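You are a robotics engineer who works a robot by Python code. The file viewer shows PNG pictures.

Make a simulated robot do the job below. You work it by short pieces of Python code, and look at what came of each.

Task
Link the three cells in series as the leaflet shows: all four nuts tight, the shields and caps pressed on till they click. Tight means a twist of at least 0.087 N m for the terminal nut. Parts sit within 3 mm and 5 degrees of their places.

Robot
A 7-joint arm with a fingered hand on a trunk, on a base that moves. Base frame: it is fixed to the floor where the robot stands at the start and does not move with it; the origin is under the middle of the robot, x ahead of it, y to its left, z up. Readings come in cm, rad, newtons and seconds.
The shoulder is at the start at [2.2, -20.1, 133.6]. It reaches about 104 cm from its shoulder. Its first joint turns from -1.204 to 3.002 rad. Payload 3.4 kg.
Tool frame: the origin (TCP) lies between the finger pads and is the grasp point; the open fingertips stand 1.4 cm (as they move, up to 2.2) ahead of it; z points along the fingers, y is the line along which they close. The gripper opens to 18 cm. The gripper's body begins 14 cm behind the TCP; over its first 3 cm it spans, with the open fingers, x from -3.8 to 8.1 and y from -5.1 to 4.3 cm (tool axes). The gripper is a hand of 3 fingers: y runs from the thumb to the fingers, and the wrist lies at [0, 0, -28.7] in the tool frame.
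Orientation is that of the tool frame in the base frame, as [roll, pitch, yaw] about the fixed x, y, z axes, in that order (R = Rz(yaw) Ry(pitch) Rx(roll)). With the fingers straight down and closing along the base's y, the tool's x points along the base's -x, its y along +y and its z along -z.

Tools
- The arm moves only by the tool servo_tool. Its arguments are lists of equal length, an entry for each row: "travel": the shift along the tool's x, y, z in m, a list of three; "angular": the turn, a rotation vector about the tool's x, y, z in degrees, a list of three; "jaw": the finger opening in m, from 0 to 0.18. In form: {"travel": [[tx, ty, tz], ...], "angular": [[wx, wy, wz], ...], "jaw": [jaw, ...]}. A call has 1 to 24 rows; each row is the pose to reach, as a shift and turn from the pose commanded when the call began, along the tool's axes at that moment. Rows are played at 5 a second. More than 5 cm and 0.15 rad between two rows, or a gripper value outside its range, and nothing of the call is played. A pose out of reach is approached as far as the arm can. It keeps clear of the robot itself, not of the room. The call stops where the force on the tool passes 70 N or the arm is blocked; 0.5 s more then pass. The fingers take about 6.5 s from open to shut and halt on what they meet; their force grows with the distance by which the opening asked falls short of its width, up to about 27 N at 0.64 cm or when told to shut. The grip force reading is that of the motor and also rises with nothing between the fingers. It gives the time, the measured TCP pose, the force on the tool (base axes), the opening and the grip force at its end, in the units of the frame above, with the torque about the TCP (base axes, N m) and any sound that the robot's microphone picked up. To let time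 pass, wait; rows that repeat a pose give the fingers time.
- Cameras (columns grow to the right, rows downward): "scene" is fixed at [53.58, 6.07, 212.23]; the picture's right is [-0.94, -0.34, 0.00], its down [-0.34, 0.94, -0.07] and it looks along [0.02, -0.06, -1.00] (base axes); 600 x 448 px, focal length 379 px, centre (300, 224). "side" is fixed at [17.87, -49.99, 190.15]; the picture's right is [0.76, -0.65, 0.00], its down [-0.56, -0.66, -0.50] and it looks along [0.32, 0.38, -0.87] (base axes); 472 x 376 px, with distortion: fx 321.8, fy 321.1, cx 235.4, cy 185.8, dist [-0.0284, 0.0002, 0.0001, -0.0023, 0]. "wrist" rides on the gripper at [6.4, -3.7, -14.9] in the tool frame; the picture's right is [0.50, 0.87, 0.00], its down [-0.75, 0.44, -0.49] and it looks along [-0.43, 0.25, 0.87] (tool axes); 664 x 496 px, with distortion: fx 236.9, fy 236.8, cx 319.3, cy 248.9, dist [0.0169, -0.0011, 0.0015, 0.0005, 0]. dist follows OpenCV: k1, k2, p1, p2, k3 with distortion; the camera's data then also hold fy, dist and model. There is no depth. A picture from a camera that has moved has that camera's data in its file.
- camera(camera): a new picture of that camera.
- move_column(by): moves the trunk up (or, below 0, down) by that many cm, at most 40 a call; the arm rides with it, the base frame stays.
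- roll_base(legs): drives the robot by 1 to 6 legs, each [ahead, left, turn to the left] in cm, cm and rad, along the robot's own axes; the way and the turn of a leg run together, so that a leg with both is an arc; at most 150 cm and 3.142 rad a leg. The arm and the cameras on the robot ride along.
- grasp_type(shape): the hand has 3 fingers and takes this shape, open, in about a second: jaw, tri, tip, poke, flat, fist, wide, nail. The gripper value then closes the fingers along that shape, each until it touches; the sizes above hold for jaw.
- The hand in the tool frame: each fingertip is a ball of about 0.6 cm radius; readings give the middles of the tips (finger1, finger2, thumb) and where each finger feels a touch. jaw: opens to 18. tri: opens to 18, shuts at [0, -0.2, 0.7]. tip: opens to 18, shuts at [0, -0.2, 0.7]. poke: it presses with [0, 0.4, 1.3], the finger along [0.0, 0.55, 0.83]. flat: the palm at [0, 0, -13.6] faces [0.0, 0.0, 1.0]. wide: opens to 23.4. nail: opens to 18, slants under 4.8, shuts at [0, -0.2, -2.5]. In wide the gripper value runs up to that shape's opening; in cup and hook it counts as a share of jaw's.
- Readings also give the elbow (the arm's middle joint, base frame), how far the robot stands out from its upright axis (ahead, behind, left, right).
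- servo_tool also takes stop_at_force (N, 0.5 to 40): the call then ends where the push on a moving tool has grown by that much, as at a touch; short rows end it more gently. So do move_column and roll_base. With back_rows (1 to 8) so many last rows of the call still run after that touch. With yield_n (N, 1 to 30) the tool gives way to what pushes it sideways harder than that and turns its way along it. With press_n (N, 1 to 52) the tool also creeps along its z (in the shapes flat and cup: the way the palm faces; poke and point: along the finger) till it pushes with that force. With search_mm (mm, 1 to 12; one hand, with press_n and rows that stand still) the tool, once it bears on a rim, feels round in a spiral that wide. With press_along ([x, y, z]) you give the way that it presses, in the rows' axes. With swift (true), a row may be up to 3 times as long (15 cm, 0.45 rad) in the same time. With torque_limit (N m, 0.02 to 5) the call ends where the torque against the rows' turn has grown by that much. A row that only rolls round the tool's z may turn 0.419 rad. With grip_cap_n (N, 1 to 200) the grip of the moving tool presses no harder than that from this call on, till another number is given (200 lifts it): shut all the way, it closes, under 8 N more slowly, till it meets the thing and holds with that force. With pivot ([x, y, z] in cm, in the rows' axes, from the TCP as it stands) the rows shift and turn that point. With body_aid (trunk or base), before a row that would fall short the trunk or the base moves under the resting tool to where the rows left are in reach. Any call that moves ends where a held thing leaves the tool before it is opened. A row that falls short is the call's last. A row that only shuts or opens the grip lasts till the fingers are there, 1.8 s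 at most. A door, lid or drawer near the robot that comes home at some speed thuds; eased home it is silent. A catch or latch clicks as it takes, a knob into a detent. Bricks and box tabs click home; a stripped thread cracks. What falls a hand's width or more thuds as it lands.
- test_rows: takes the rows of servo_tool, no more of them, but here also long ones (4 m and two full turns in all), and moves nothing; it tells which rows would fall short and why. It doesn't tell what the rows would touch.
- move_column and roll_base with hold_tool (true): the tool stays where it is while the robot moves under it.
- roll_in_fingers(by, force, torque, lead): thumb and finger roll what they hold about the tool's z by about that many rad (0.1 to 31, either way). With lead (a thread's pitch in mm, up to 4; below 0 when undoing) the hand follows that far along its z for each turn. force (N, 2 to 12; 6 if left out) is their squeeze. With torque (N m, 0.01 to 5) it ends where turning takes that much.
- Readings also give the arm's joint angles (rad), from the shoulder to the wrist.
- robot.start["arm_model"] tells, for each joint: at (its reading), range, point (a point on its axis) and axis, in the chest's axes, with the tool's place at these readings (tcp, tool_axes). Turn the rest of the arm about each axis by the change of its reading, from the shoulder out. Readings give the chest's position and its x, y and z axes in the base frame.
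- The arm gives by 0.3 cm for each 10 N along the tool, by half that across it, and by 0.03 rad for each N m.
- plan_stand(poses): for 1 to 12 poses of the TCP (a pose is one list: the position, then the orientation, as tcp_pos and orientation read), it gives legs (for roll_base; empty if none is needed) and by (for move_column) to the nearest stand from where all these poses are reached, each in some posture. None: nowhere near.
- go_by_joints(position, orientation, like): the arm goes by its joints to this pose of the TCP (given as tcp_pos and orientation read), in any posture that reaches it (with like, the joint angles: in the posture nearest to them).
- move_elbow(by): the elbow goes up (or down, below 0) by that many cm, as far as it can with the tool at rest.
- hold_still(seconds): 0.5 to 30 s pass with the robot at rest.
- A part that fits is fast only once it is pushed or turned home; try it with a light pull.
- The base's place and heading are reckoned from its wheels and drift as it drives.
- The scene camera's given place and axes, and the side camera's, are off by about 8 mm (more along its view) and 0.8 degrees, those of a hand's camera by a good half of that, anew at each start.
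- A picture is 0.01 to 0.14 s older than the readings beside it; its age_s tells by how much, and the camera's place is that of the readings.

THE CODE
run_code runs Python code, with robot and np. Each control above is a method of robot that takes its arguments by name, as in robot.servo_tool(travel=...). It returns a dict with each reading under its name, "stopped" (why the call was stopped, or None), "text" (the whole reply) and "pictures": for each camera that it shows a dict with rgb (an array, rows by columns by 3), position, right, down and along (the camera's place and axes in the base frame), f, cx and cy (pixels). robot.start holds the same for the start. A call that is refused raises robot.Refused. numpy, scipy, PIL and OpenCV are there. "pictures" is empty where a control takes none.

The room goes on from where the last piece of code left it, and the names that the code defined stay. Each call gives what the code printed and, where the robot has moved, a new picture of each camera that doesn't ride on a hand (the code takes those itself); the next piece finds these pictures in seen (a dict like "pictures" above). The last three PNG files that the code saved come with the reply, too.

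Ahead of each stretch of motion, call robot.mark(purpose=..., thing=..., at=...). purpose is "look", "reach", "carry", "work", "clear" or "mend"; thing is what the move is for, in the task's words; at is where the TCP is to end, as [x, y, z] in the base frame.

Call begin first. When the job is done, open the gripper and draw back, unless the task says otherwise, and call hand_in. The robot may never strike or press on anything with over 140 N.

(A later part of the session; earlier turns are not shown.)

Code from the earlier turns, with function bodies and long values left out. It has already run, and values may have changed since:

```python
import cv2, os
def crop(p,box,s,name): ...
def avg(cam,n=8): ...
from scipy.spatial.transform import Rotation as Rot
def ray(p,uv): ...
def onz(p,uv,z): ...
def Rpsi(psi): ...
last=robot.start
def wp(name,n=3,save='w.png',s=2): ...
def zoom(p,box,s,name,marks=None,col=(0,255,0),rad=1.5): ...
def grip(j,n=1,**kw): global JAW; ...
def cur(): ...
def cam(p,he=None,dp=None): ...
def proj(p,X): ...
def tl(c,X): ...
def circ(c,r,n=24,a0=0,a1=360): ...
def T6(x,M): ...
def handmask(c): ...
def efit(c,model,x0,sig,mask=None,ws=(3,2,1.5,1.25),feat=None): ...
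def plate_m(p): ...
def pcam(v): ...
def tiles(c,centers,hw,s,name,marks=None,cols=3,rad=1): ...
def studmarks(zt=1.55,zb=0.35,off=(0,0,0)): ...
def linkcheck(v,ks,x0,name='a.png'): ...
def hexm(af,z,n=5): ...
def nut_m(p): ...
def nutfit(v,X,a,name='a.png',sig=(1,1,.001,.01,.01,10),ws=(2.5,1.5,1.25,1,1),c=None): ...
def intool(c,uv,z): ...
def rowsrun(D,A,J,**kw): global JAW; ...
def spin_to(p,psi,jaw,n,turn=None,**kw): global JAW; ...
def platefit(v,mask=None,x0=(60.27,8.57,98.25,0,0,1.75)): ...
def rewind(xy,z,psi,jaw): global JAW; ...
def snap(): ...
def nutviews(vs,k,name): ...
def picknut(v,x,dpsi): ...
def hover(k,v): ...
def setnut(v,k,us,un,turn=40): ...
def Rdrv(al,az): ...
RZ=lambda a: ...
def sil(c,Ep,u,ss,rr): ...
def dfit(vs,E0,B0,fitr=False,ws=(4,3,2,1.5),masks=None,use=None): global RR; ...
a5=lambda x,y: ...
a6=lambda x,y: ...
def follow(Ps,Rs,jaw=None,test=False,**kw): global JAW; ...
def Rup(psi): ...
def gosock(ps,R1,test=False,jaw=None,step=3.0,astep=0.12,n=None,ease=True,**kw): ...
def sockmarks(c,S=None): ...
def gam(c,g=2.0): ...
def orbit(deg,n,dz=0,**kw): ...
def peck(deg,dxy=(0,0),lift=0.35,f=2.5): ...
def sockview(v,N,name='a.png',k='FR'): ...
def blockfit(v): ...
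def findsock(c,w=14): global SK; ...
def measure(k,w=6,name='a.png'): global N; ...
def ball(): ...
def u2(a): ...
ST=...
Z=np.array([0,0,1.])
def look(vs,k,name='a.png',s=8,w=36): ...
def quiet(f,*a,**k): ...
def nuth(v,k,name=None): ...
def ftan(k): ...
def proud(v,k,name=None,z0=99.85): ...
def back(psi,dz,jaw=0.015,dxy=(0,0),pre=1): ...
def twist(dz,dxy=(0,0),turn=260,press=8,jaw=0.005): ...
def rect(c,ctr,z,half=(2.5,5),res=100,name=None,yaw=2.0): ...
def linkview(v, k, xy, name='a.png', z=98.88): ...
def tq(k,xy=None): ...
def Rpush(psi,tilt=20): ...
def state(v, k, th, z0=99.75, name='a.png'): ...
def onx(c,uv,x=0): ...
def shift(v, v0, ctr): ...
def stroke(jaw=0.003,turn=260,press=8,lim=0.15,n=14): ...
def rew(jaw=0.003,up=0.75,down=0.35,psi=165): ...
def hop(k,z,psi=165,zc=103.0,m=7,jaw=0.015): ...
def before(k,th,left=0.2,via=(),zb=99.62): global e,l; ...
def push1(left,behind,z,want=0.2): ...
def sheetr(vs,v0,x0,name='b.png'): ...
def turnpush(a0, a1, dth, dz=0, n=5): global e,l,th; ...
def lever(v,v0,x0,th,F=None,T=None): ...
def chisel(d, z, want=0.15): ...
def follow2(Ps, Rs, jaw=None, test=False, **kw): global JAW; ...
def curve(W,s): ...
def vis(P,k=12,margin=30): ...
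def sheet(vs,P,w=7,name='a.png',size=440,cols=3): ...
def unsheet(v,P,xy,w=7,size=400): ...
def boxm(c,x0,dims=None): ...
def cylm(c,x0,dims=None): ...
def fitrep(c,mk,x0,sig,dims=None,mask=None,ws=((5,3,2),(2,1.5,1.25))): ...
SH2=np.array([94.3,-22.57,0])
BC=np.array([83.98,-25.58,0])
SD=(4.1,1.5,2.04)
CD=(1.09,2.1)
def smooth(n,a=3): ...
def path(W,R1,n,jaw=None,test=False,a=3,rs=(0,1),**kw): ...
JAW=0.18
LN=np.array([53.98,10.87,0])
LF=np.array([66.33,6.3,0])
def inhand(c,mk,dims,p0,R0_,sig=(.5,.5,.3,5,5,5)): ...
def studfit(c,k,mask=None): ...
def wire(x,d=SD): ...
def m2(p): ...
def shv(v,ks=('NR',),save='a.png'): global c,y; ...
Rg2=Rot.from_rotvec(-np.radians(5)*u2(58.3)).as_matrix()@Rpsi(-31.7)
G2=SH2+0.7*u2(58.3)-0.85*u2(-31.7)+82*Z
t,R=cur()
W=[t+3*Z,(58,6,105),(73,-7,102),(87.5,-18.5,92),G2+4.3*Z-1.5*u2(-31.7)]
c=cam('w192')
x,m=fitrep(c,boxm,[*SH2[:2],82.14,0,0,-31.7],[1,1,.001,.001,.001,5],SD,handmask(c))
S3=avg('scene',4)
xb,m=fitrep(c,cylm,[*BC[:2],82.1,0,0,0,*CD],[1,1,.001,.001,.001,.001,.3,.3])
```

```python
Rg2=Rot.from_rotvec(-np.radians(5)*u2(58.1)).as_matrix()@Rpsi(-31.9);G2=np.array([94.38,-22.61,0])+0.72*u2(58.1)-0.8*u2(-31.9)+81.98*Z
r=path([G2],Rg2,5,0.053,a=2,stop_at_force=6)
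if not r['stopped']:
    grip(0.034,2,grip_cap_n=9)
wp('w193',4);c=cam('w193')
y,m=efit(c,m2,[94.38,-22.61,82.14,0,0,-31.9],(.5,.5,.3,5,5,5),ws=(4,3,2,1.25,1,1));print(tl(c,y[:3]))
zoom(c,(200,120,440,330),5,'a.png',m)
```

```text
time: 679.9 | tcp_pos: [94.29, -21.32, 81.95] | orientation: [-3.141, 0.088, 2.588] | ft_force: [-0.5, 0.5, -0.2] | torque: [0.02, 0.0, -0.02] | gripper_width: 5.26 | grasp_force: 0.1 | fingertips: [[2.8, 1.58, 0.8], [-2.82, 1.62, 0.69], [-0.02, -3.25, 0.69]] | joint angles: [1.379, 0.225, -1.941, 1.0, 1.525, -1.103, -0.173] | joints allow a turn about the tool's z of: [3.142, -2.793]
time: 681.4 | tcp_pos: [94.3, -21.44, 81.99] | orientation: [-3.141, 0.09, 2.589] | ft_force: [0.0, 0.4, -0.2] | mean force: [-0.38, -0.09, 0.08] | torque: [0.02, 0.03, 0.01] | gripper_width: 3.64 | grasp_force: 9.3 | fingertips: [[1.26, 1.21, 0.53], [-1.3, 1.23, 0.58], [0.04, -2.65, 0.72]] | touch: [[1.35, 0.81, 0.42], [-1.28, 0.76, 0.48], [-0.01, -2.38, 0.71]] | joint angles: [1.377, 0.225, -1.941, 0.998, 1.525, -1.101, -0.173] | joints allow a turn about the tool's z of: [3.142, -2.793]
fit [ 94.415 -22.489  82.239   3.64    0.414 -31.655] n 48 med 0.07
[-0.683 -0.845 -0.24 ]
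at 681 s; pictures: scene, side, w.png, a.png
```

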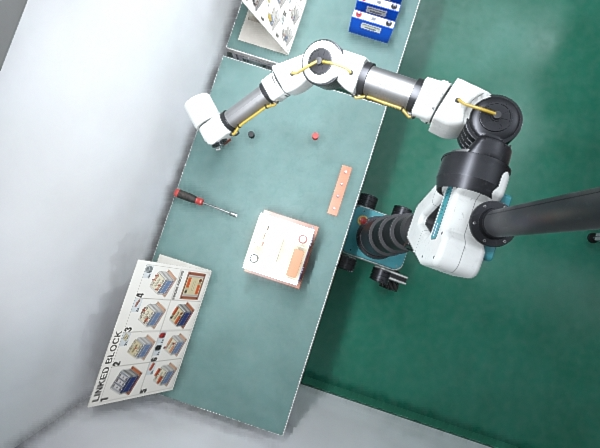

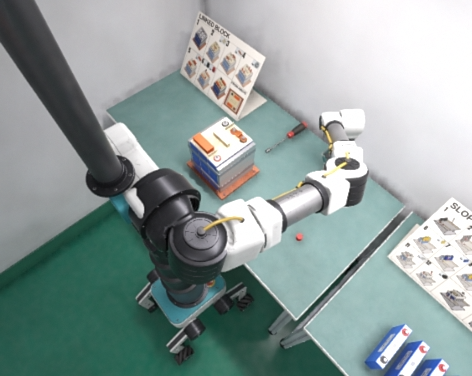

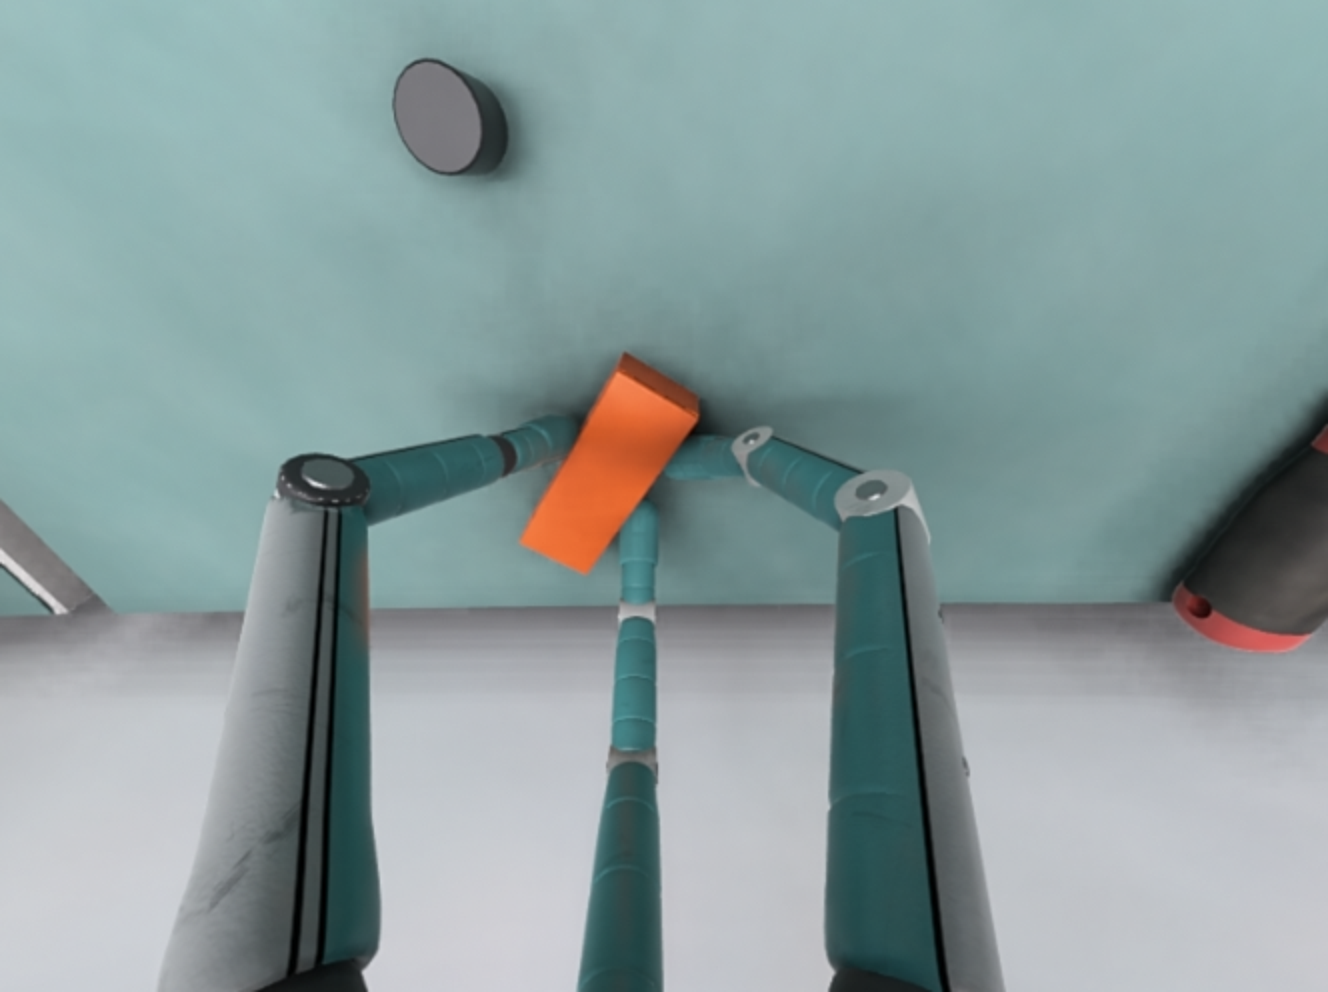

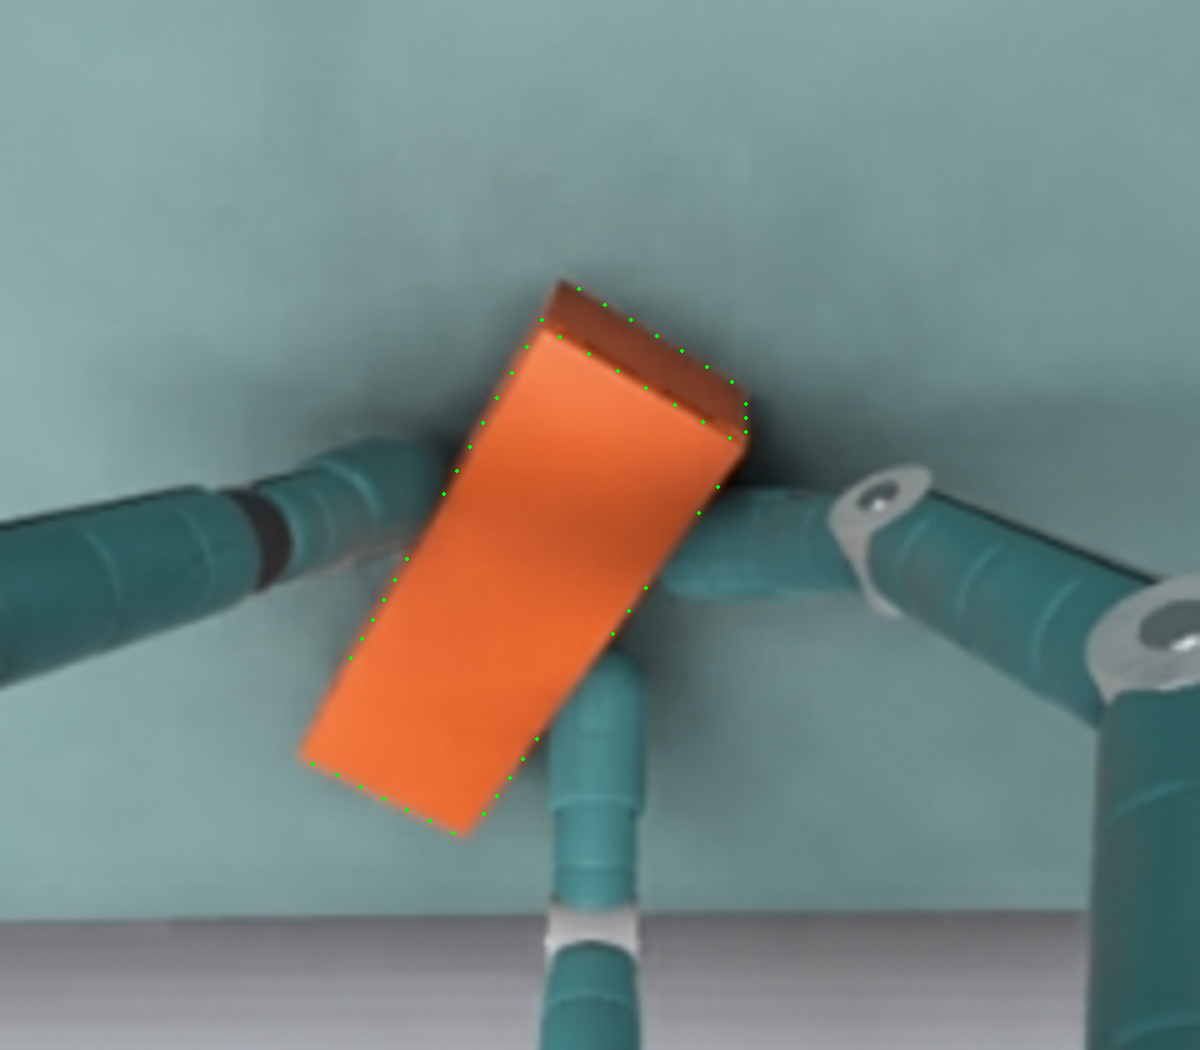

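```python
y[3]-=0.7
pI=tl(c,y[:3]);RI=c['RT'].T@Rot.from_euler('xyz',y[3:6],degrees=True).as_matrix()
Rg=RZ(-88)@RI.T;Tg=LF+[0,-0.04,103.0]-Rg@pI
robot.mark(purpose="carry",thing="second shield",at=(Tg-2.6*Z).round(1).tolist())
t,R=cur()
W=[t+[-1,0.6,5],(84,-11,99.5),(73,0.5,105),Tg+[0.8,-0.8,1.4],Tg]
tx=path(W,Rg,18,test=True);print(tx)
if tx.startswith('every'):
    path(W,Rg,18)
    shv('w194',('FL','NR'));crop(c,(0,0,664,496),2,'w.png');xp,mp=platefit('w194')
```

```text
every row is in reach
fingertips at the last pose, as now bent (base frame): [[68.3, 8.3, 102.1], [68.4, 5.7, 102.3], [64.4, 6.8, 102.2]]
time: 685.4 | tcp_pos: [67.05, 6.98, 102.94] | orientation: [-3.083, 0.098, 1.612] | ft_force: [-0.5, 0.2, -0.5] | torque: [0.0, -0.01, 0.04] | gripper_width: 3.73 | grasp_force: 8.7 | fingertips: [[1.33, 1.14, 0.47], [-1.24, 1.08, 0.49], [0.04, -2.65, 0.72]] | touch: [[1.23, 0.69, 0.47], [-1.34, 0.71, 0.49], [0.02, -2.43, 0.78]] | joint angles: [1.78, -0.052, -1.82, 1.689, 1.812, -1.386, 1.641] | joints allow a turn about the tool's z of: [1.396, -4.538]
as held [ 66.24   6.29 103.19  -0.27  -0.03 -87.84]
fit [ 66.154   6.318 103.288  -0.68    0.614 -87.722] n 47 med 0.11
in tool [-0.661 -0.936 -0.339] bottom [[ 66.129   6.339 101.248]]
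FL disk [0.1  0.03] 18 hole [0.15 0.  ] 1.43 27
NR disk [ 0.03 -0.05] 14 hole [0.16 0.02] 1.41 27
fit [60.302  8.569 98.197 -0.75   0.047  1.863] n 74 med 0.15
at 685 s; pictures: scene, side, a.png, w.png
```

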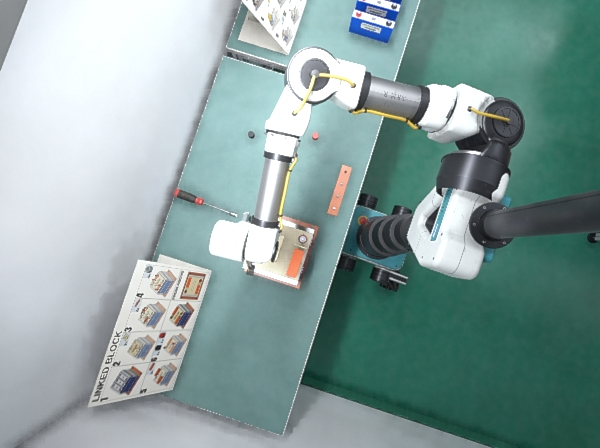

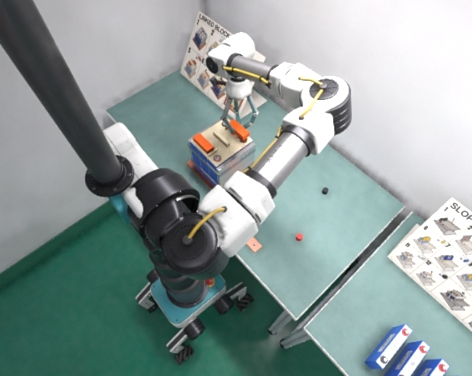

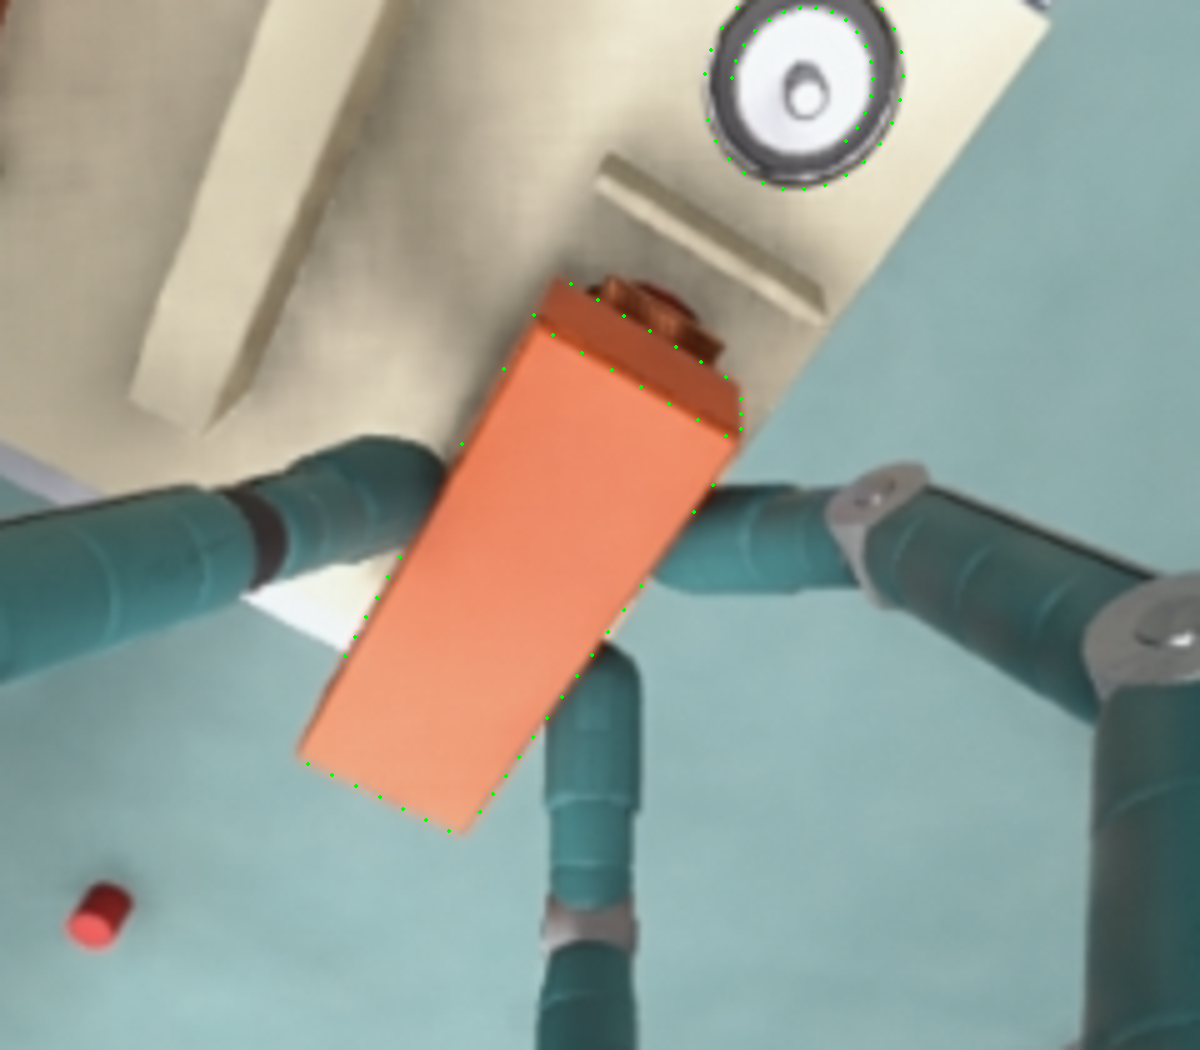

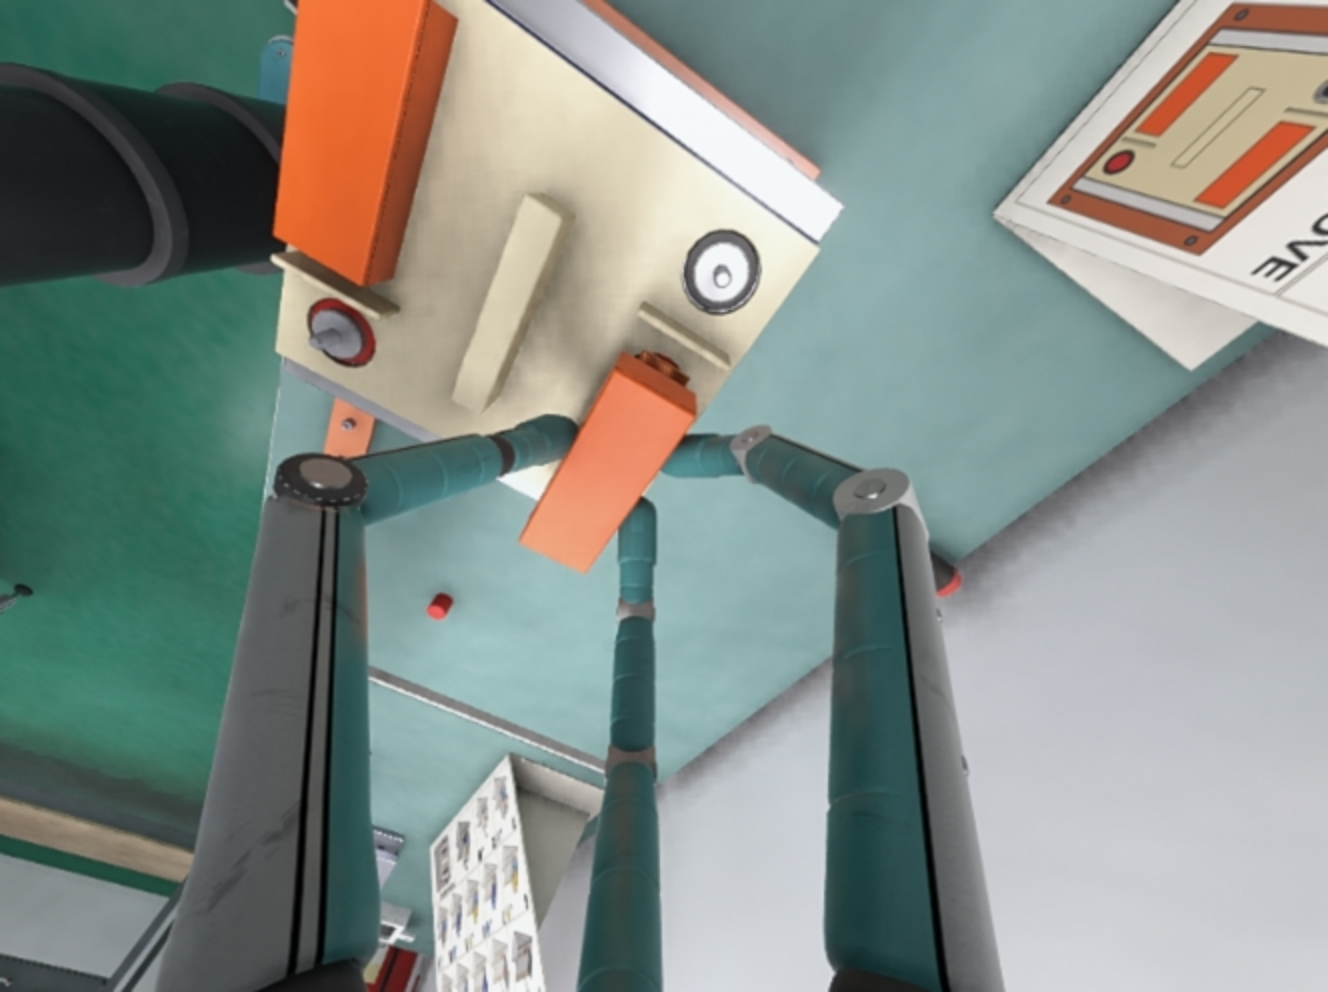

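```python
d=np.array([0.28,-0.02,-1.15])
rowsrun([d*s for s in(0.3,0.75,1)],[0]*3,JAW)
shv('w195',('FL','NR'))
```

```text
time: 686.3 | tcp_pos: [67.37, 6.94, 101.61] | orientation: [-3.083, 0.096, 1.613] | ft_force: [0.5, -0.7, 0.8] | torque: [-0.03, -0.02, 0.0] | gripper_width: 3.65 | grasp_force: 9.0 | fingertips: [[1.29, 1.17, 0.51], [-1.28, 1.14, 0.42], [0.04, -2.65, 0.72]] | touch: [[1.27, 0.83, 0.46], [-1.28, 0.69, 0.55], [0.01, -2.21, 0.69]] | joint angles: [1.761, -0.056, -1.834, 1.676, 1.794, -1.375, 1.63] | joints allow a turn about the tool's z of: [1.396, -4.538]
as held [ 66.57   6.22 101.96  -0.27   0.11 -87.86]
fit [ 66.58    6.187 101.955  -2.009   1.145 -88.134] n 45 med 0.12
in tool [-0.713 -0.834 -0.229] bottom [[66.507  6.225 99.916]]
FL disk [ 0.04 -0.04] 15 hole [ 0.05 -0.06] 1.42 26
NR disk [0.11 0.1 ] 21 hole [0.1  0.02] 1.4 25
at 686 s; pictures: scene, side, a.png
```

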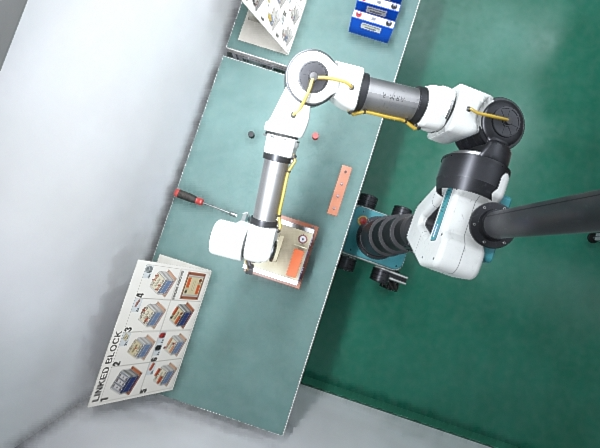

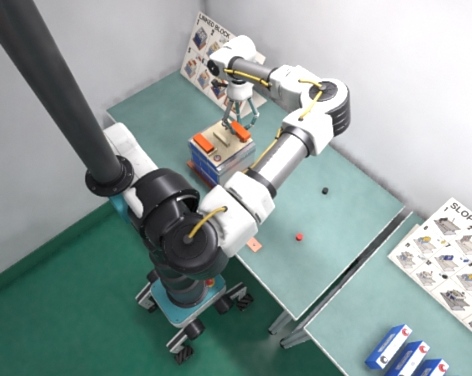

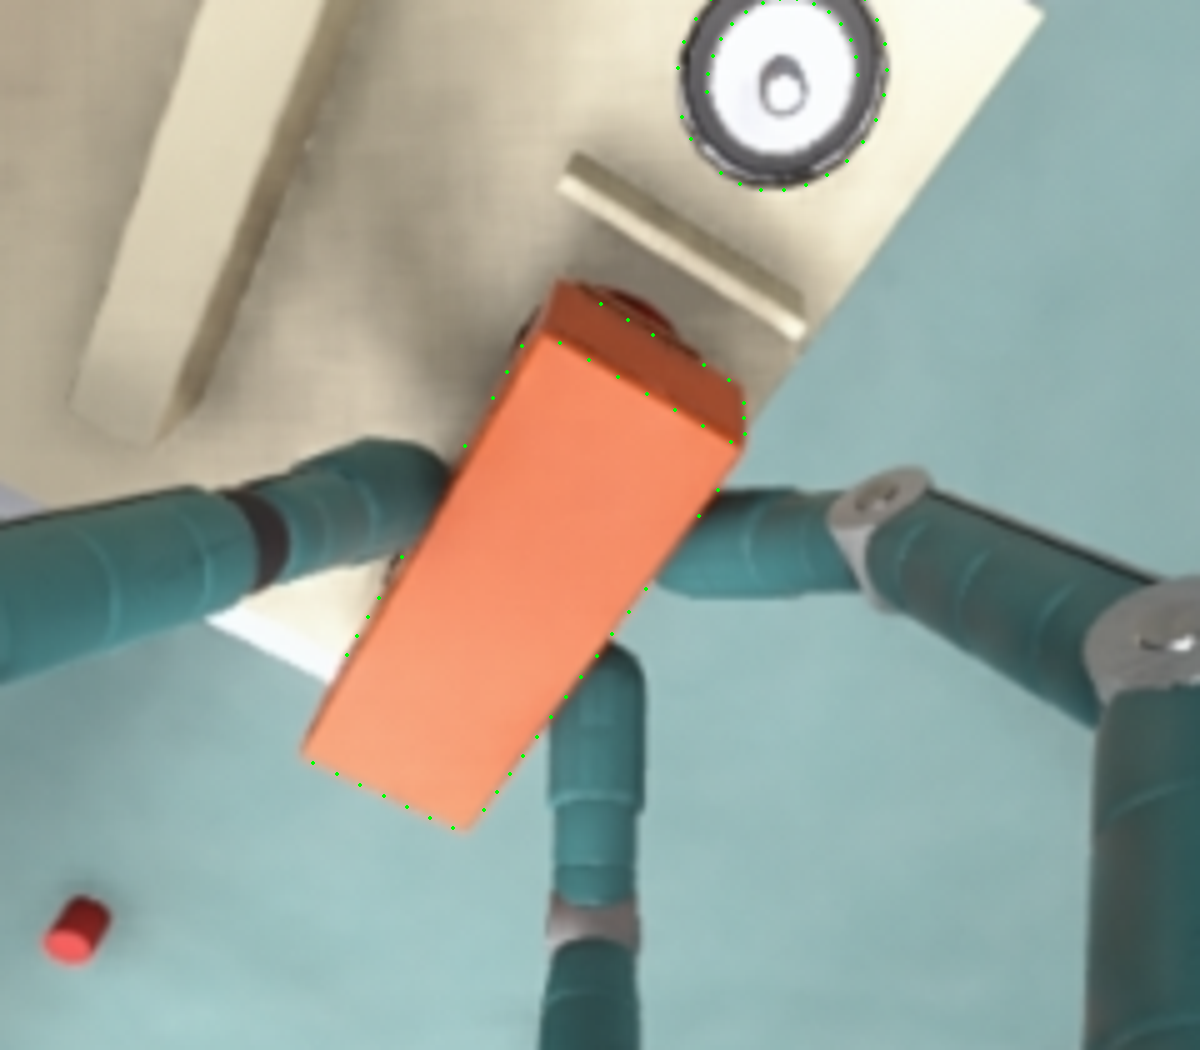

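```python
d=np.array([-0.14,0.05,0])
r=rowsrun([d-z*Z for z in (0.25,0.55,0.85,1.1,1.35,1.55,1.75,1.9,2.05)],[0]*9,JAW,stop_at_force=4)
shv('w196',('FL',))
```

```text
time: 688.6 | tcp_pos: [67.17, 6.97, 100.04] | orientation: [-3.085, 0.096, 1.612] | ft_force: [-0.3, 1.8, -0.3] | torque: [0.03, -0.02, -0.04] | gripper_width: 3.65 | grasp_force: 9.2 | fingertips: [[1.2, 1.11, 0.48], [-1.23, 1.06, 0.53], [0.04, -2.65, 0.72]] | touch: [[1.2, 0.73, 0.5], [-1.24, 0.7, 0.47], [-0.01, -2.29, 0.68]] | joint angles: [1.737, -0.061, -1.854, 1.677, 1.77, -1.36, 1.641] | joints allow a turn about the tool's z of: [1.396, -4.538] | heard: snap | stopped in row 9: the force on the tool changed by as much as was asked; the commanded pose now lies on the row's line, as far along as the tool got
as held [ 66.34   6.28 100.38  -0.25   0.14 -87.85]
fit [ 66.286   6.342 100.437   2.222   0.722 -86.98 ] n 50 med 0.07
in tool [-0.627 -0.904 -0.303] bottom [[66.363  6.372 98.398]]
FL disk [ 0.02 -0.04] 14 hole [ 0.05 -0.04] 1.42 27
at 689 s; pictures: scene, side, a.png
```

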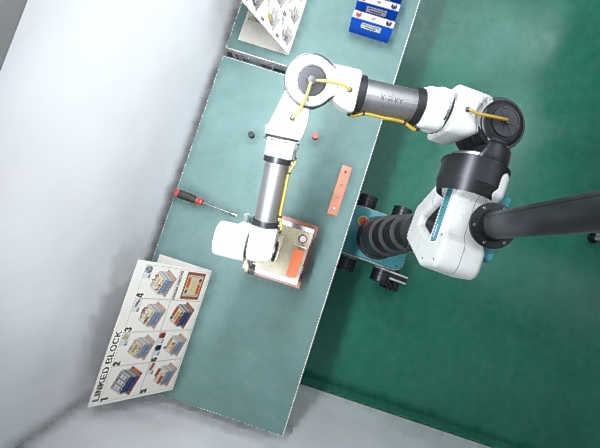

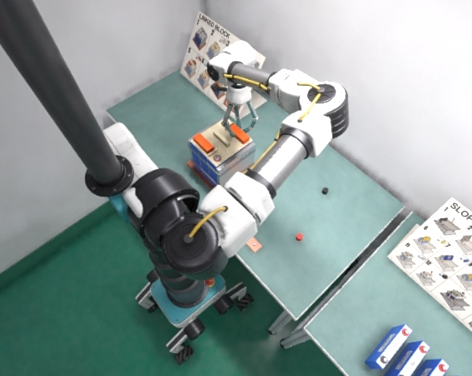

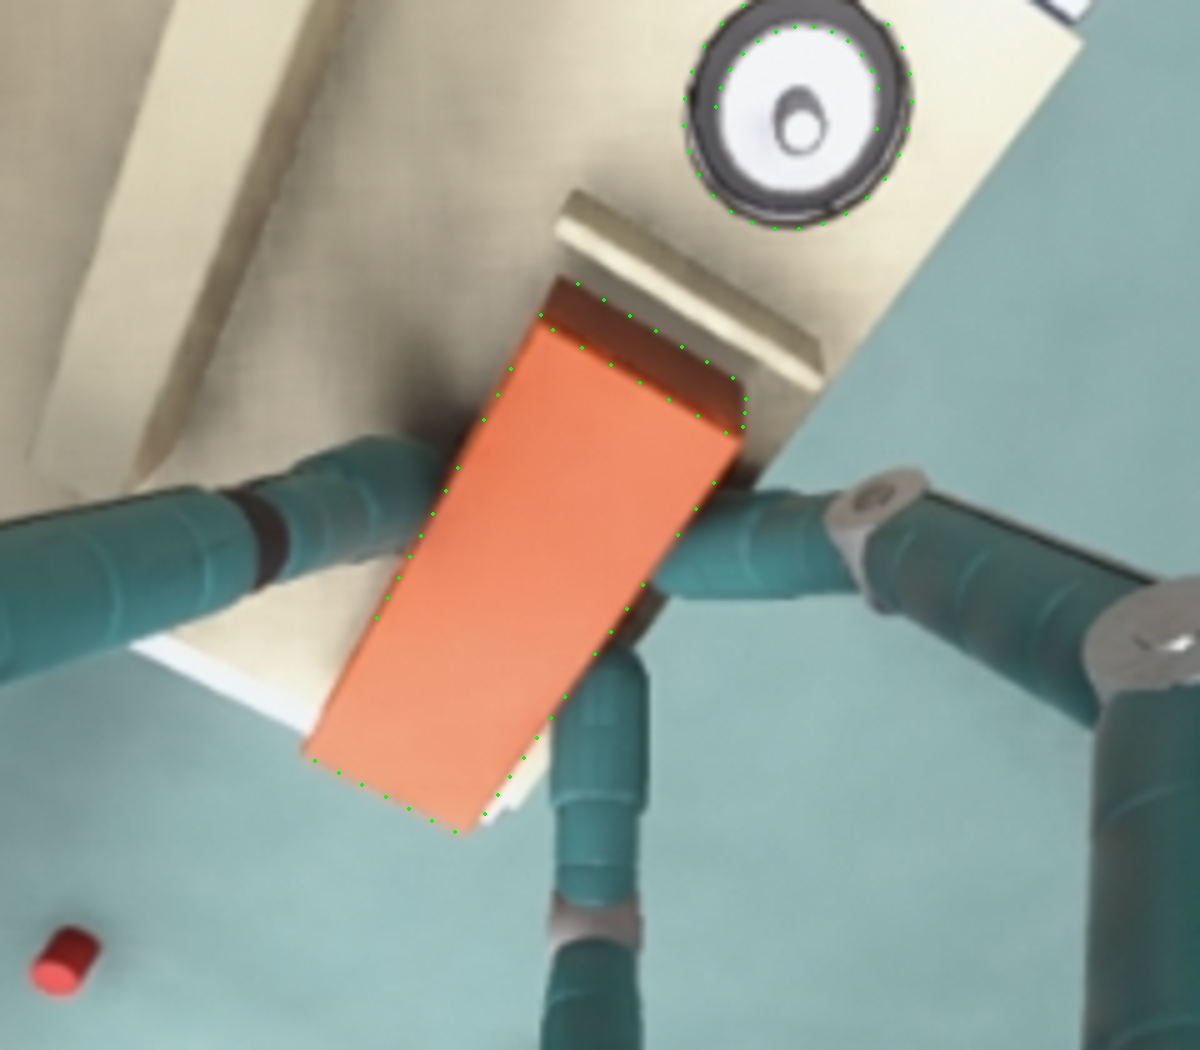

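```python
robot.mark(purpose="work",thing="second shield",at=[67.2,7.0,100.1])
r=rowsrun([-z*Z for z in (0.2,0.4,0.5,0.5)],[0]*4,JAW)
r=rowsrun([z*Z for z in (0.3,0.55,0.7,0.75,0.75,0.75)],[0]*6,JAW)
shv('w197',('FL',),save=None)
```

```text
time: 689.4 | tcp_pos: [67.16, 7.04, 100.0] | orientation: [-3.085, 0.093, 1.613] | ft_force: [-0.8, 1.6, 7.4] | torque: [-0.01, 0.05, -0.02] | gripper_width: 3.66 | grasp_force: 9.2 | fingertips: [[1.2, 1.11, 0.48], [-1.23, 1.06, 0.53], [0.04, -2.65, 0.72]] | touch: [[1.2, 0.67, 0.52], [-1.13, 0.65, 0.54], [-0.01, -2.35, 0.66]] | joint angles: [1.733, -0.061, -1.854, 1.676, 1.766, -1.358, 1.639] | joints allow a turn about the tool's z of: [1.396, -4.538]
time: 690.9 | tcp_pos: [67.25, 7.03, 99.99] | orientation: [-3.085, 0.095, 1.615] | ft_force: [-1.7, 0.2, -6.1] | mean force: [-0.68, 0.8, -5.78] | torque: [-0.03, -0.08, -0.02] | gripper_width: 3.57 | grasp_force: 8.7 | fingertips: [[1.2, 1.11, 0.48], [-1.23, 1.06, 0.53], [0.04, -2.65, 0.72]] | touch: [[1.18, 0.75, 0.49], [-1.21, 0.72, 0.44], [-0.05, -2.27, 0.69]] | joint angles: [1.737, -0.059, -1.85, 1.679, 1.768, -1.361, 1.642] | joints allow a turn about the tool's z of: [1.396, -4.538]
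as held [ 66.37   6.37 100.42  -0.23   0.14 -87.75]
fit [ 66.291   6.406 100.411   2.285   0.794 -86.892] n 50 med 0.09
in tool [-0.647 -0.917 -0.229] bottom [[66.371  6.438 98.372]]
FL disk [-0.    0.02] 15 hole [0.04 0.03] 1.42 26
at 691 s; pictures: scene, side
```

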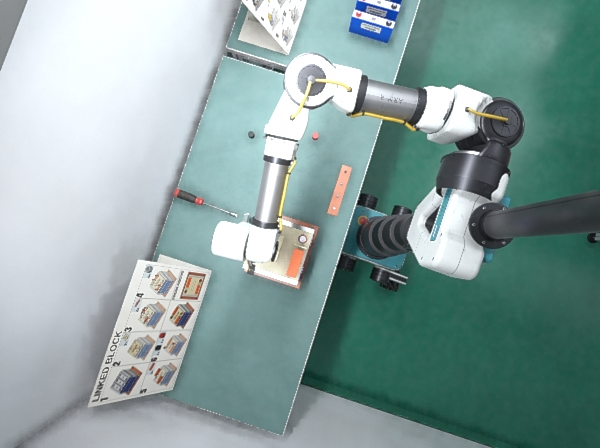

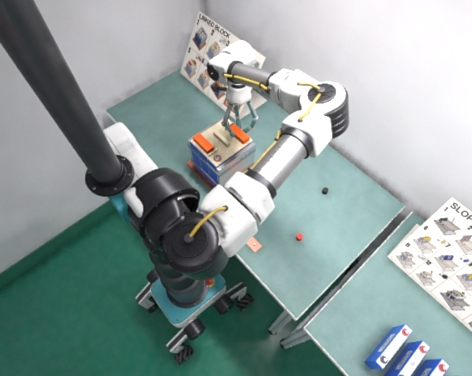

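```python
robot.mark(purpose="clear",thing="second shield",at=[67.2,7.0,104])
rowsrun([-0.2*Z]*4,[0]*4,0.054)
BC=np.array([84.01,-25.63,0])
robot.mark(purpose="reach",thing="black cap",at=[84.0,-25.6,81.9])
t,R=cur()
W=[t+3*Z,(70,2,104.5),(78.5,-14,99),BC+[-0.6,1.3,89.5],BC+85.5*Z]
J=[0.054]*3+[0.038]*13
tx=path(W,Rpsi(-58),16,J,test=True,rs=(0.05,0.9));print(tx)
if last['gripper_width']>5 and tx.startswith('every'): path(W,Rpsi(-58),16,J,rs=(0.05,0.9))
wp('w198',4);c=cam('w198')
xb,m=fitrep(c,cylm,[*BC[:2],82.14,0,0,0,*CD],[1,1,.001,.001,.001,.001,.3,.3],mask=handmask(c));print(xb.round(2),len(m),tl(c,xb[:3]))
```

```text
time: 692.3 | tcp_pos: [67.25, 6.96, 100.02] | orientation: [-3.085, 0.095, 1.615] | ft_force: [0.1, 0.2, -0.3] | mean force: [-0.35, 0.3, -0.47] | torque: [0.03, -0.05, 0.0] | gripper_width: 5.37 | grasp_force: 0.0 | fingertips: [[2.86, 1.57, 0.68], [-2.78, 1.68, 0.74], [0.03, -3.41, 0.69]] | joint angles: [1.735, -0.061, -1.85, 1.674, 1.768, -1.363, 1.639] | joints allow a turn about the tool's z of: [1.396, -4.538]
every row is in reach
fingertips at the last pose, as now bent (base frame): [[83.7, -22.5, 85.0], [86.7, -27.2, 85.0], [80.9, -27.5, 85.0]]
time: 695.9 | tcp_pos: [83.6, -25.79, 85.54] | orientation: [-3.14, 0.0, 2.124] | ft_force: [0.0, 0.3, -0.2] | torque: [-0.03, 0.02, -0.06] | gripper_width: 3.87 | grasp_force: 0.0 | fingertips: [[2.17, 1.35, 0.69], [-2.22, 1.18, 0.65], [-0.08, -2.48, 0.65]] | joint angles: [1.51, 0.552, -2.004, 1.576, 1.503, -1.107, 0.503] | joints allow a turn about the tool's z of: [2.443, -3.491]
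[ 83.87 -25.58  82.14   0.    -0.     0.     1.11   1.96] 42 [-0.031  0.45   3.401]
at 696 s; pictures: scene, side, w.png
```

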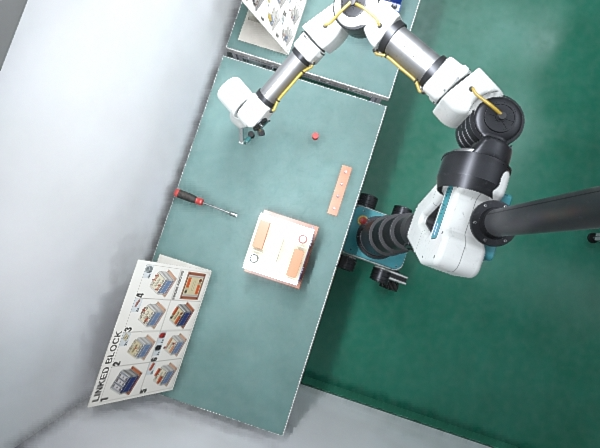

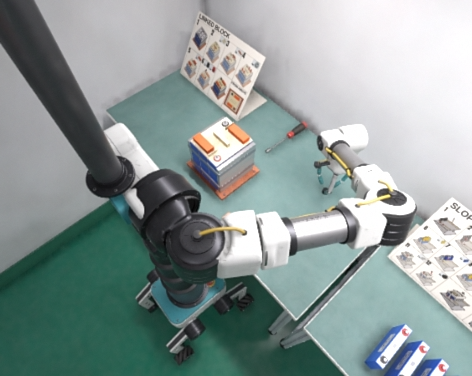

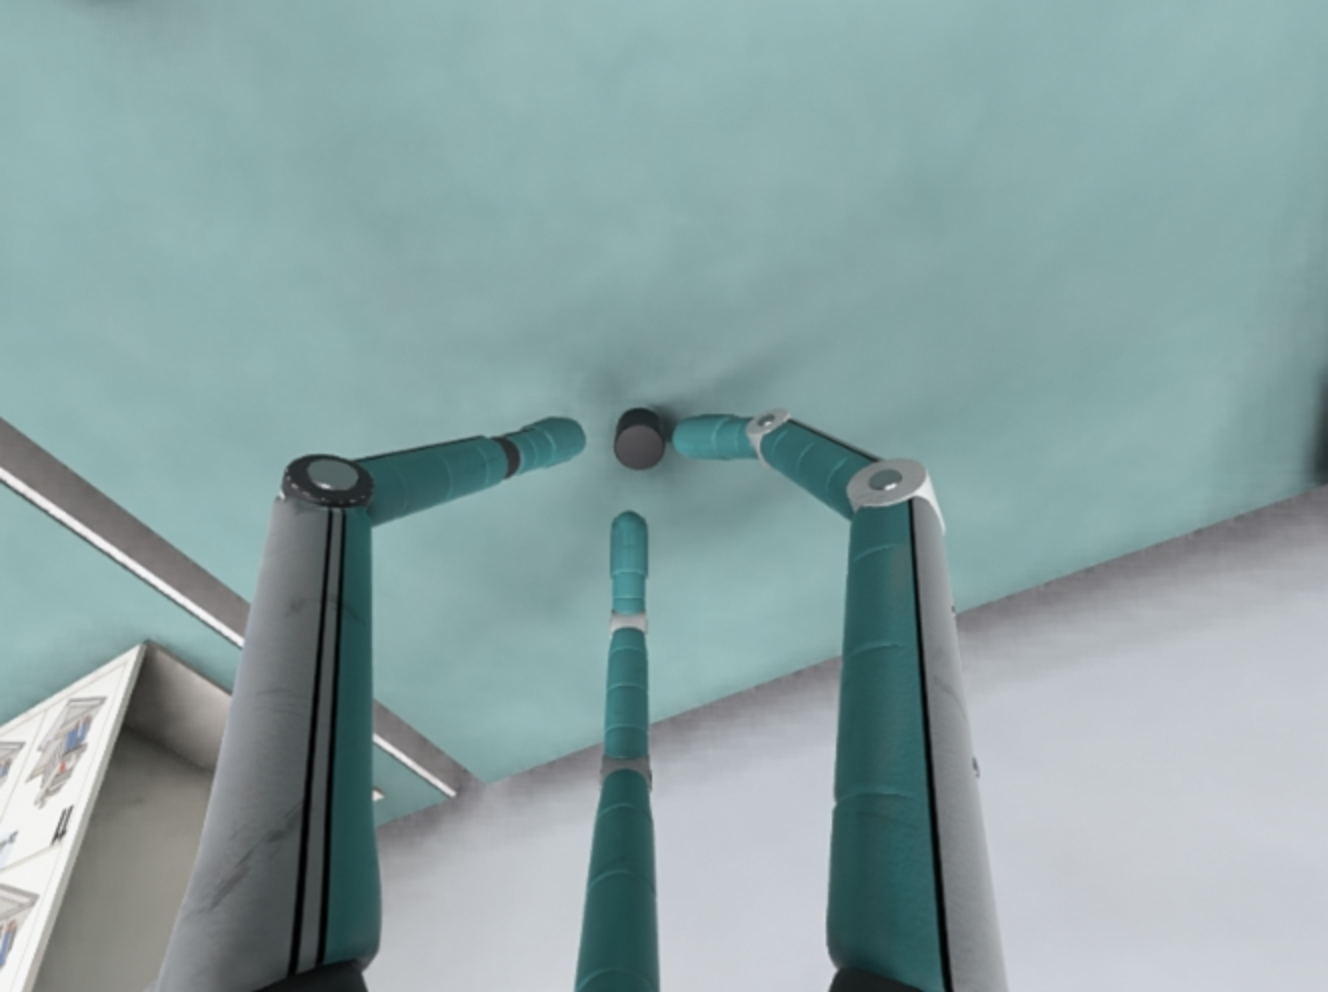

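```python
d=np.r_[xb[:2],82.0]-c['T']
r=rowsrun([d*[a,a,b] for a,b in((.6,.2),(1,.55),(1,.85),(1,1))],[0]*4,0.034,stop_at_force=6)
if not r['stopped']:
    grip(0.014,2,grip_cap_n=9)
wp('w199',4,save=None);c=cam('w199')
xb,m=fitrep(c,cylm,[*c['T'][:2],82.14,0,0,0],[1,1,.2,4,4,.001],(1.1,2.08),mask=handmask(c),ws=((3,2),(1.5,1.25)));print(xb.round(2),len(m),tl(c,xb[:3]))
zoom(c,(270,180,360,270),10,'a.png',m)
```

```text
time: 698.0 | tcp_pos: [84.2, -25.39, 82.1] | orientation: [-3.141, 0.0, 2.124] | ft_force: [0.4, 0.8, 0.5] | torque: [0.02, -0.01, 0.02] | gripper_width: 3.69 | grasp_force: 0.0 | fingertips: [[2.04, 1.2, 0.76], [-2.09, 1.15, 0.64], [-0.13, -2.35, 0.67]] | joint angles: [1.463, 0.51, -2.026, 1.501, 1.492, -1.056, 0.485] | joints allow a turn about the tool's z of: [2.443, -3.491]
time: 699.9 | tcp_pos: [84.22, -25.4, 82.11] | orientation: [-3.141, 0.0, 2.124] | ft_force: [0.2, 0.4, 0.4] | mean force: [0.05, 0.11, 0.01] | torque: [0.0, -0.02, 0.01] | gripper_width: 2.07 | grasp_force: 9.1 | fingertips: [[1.22, 0.67, 0.74], [-1.38, 0.76, 0.64], [0.04, -1.34, 0.6]] | touch: [[0.89, 0.6, 0.68], [-1.07, 0.67, 0.7], [-0.05, -0.93, 0.55]] | joint angles: [1.463, 0.51, -2.026, 1.501, 1.492, -1.058, 0.483] | joints allow a turn about the tool's z of: [2.443, -3.491]
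[ 84.12 -25.39  82.45  -1.39   1.38  -0.  ] 16 [ 0.07   0.008 -0.337]
at 700 s; pictures: scene, side, a.png
```

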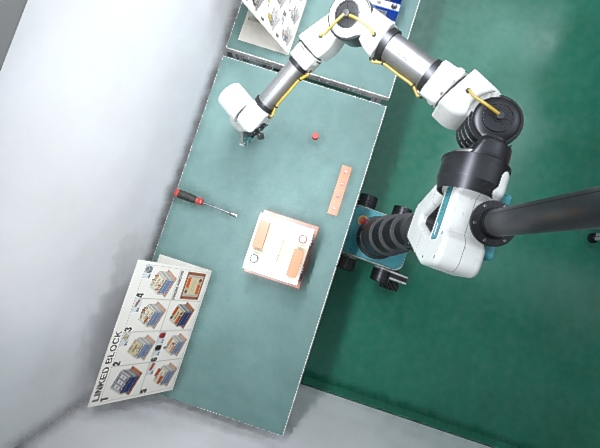

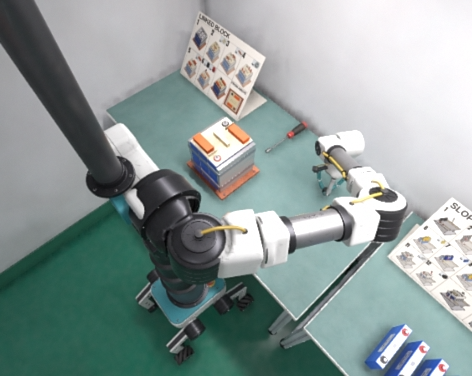

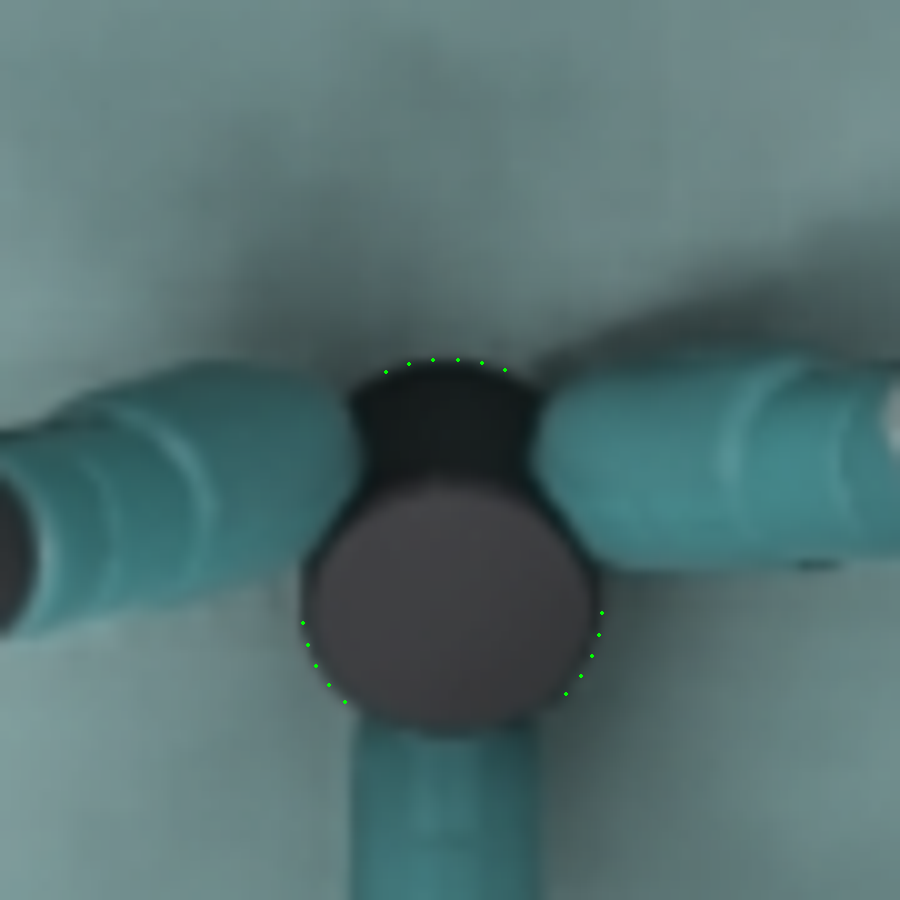

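```python
robot.mark(purpose="carry",thing="black cap",at=[66.0,13.8,100.6])
t,R=cur();Tg=ST['FL']*[1,1,0]+102.9*Z
W=[t+[-0.3,0.6,5],(78,-10,99),(70,7,105),Tg+[0.5,-0.8,1.3],Tg]
tx=path(W,Rpsi(-58),18,test=True);print(tx)
if tx.startswith('every'): path(W,Rpsi(-58),18)
def capv(v,k,save='a.png',zt=-0.2):
    global c,xb
    wp(v,4,save=None);c=cam(v)
    def mk(c,x,dims):
        d=c['position']-x[:3];az=np.degrees(np.arctan2(d[1],d[0]))
        return lambda p:np.vstack([circ((0,0,-0.05),1.09,22,az+85,az+283),circ((0,0,-2.08),1.1,8,az-32,az+41)])
    xb,m=fitrep(c,mk,[*(c['T']+c['RT']@[0,0,zt]),0,0,0],[1,1,.1,4,4,.001],None,ws=((3,2),(1.5,1.25)))
    B=T6(xb,np.array([[0,0,-2.08]]))[0];print('cap top',xb.round(2),len(m),'in tool',tl(c,xb[:3]).round(2),'bottom rel. stud',(B-ST[k]*[1,1,0]).round(2),'top rel',(xb[:2]-ST[k][:2]).round(2))
    mm=handmask(c).astype(np.uint8)
    for z in(0,-1,-2): cv2.circle(mm,tuple(int(a) for a in proj(c,xb[:3]+z*Z)[0]),17,1,-1)
    for L in(LN,LF): cv2.fillConvexPoly(mm,cv2.convexHull(proj(c,wire(np.r_[L[:2],100.45,0,0,92],(4.3,1.7,2.2))).astype(np.int32)),1)
    x1,ms=studfit(c,k,mm>0)
    xp,mp=quiet(efit,c,plate_m,(60.22,8.55,98.25,0,0,1.9),[1,1,.1,.1,.1,.3],mask=mm>0,ws=(2.5,1.5,1.25));print('plate',xp.round(2),len(mp))
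    if save: zoom(c,(255,150,375,270),9,save,np.vstack([m,ms,mp]))
    return B
B=capv('w200','FL');crop(c,(0,0,664,496),2,'w.png')
```

```text
every row is in reach
fingertips at the last pose, as now bent (base frame): [[66.1, 15.2, 102.1], [67.5, 13.0, 102.1], [64.9, 13.0, 102.2]]
time: 704.1 | tcp_pos: [65.98, 13.84, 102.87] | orientation: [3.137, 0.004, 2.13] | ft_force: [-0.1, 0.7, 0.6] | torque: [0.01, 0.02, -0.02] | gripper_width: 2.07 | grasp_force: 9.2 | fingertips: [[1.22, 0.67, 0.74], [-1.26, 0.8, 0.59], [0.04, -1.34, 0.6]] | touch: [[0.86, 0.61, 0.74], [-1.03, 0.61, 0.65], [0.0, -1.1, 0.64]] | joint angles: [1.737, -0.14, -1.778, 1.648, 1.709, -1.333, 1.197] | joints allow a turn about the tool's z of: [2.094, -4.189]
cap top [ 65.88  13.92 102.95  -1.65  -0.73  -0.  ] 29 in tool [ 0.06 -0.01 -0.18] bottom rel. stud [ -0.15   0.1  100.87] top rel [-0.17  0.16]
FL disk [-0.02  0.08] 11 hole [-0.   -0.04] 1.41 13
plate [60.15  8.5  98.21 -0.01 -0.02  1.96] 37
at 704 s; pictures: scene, side, a.png, w.png
```

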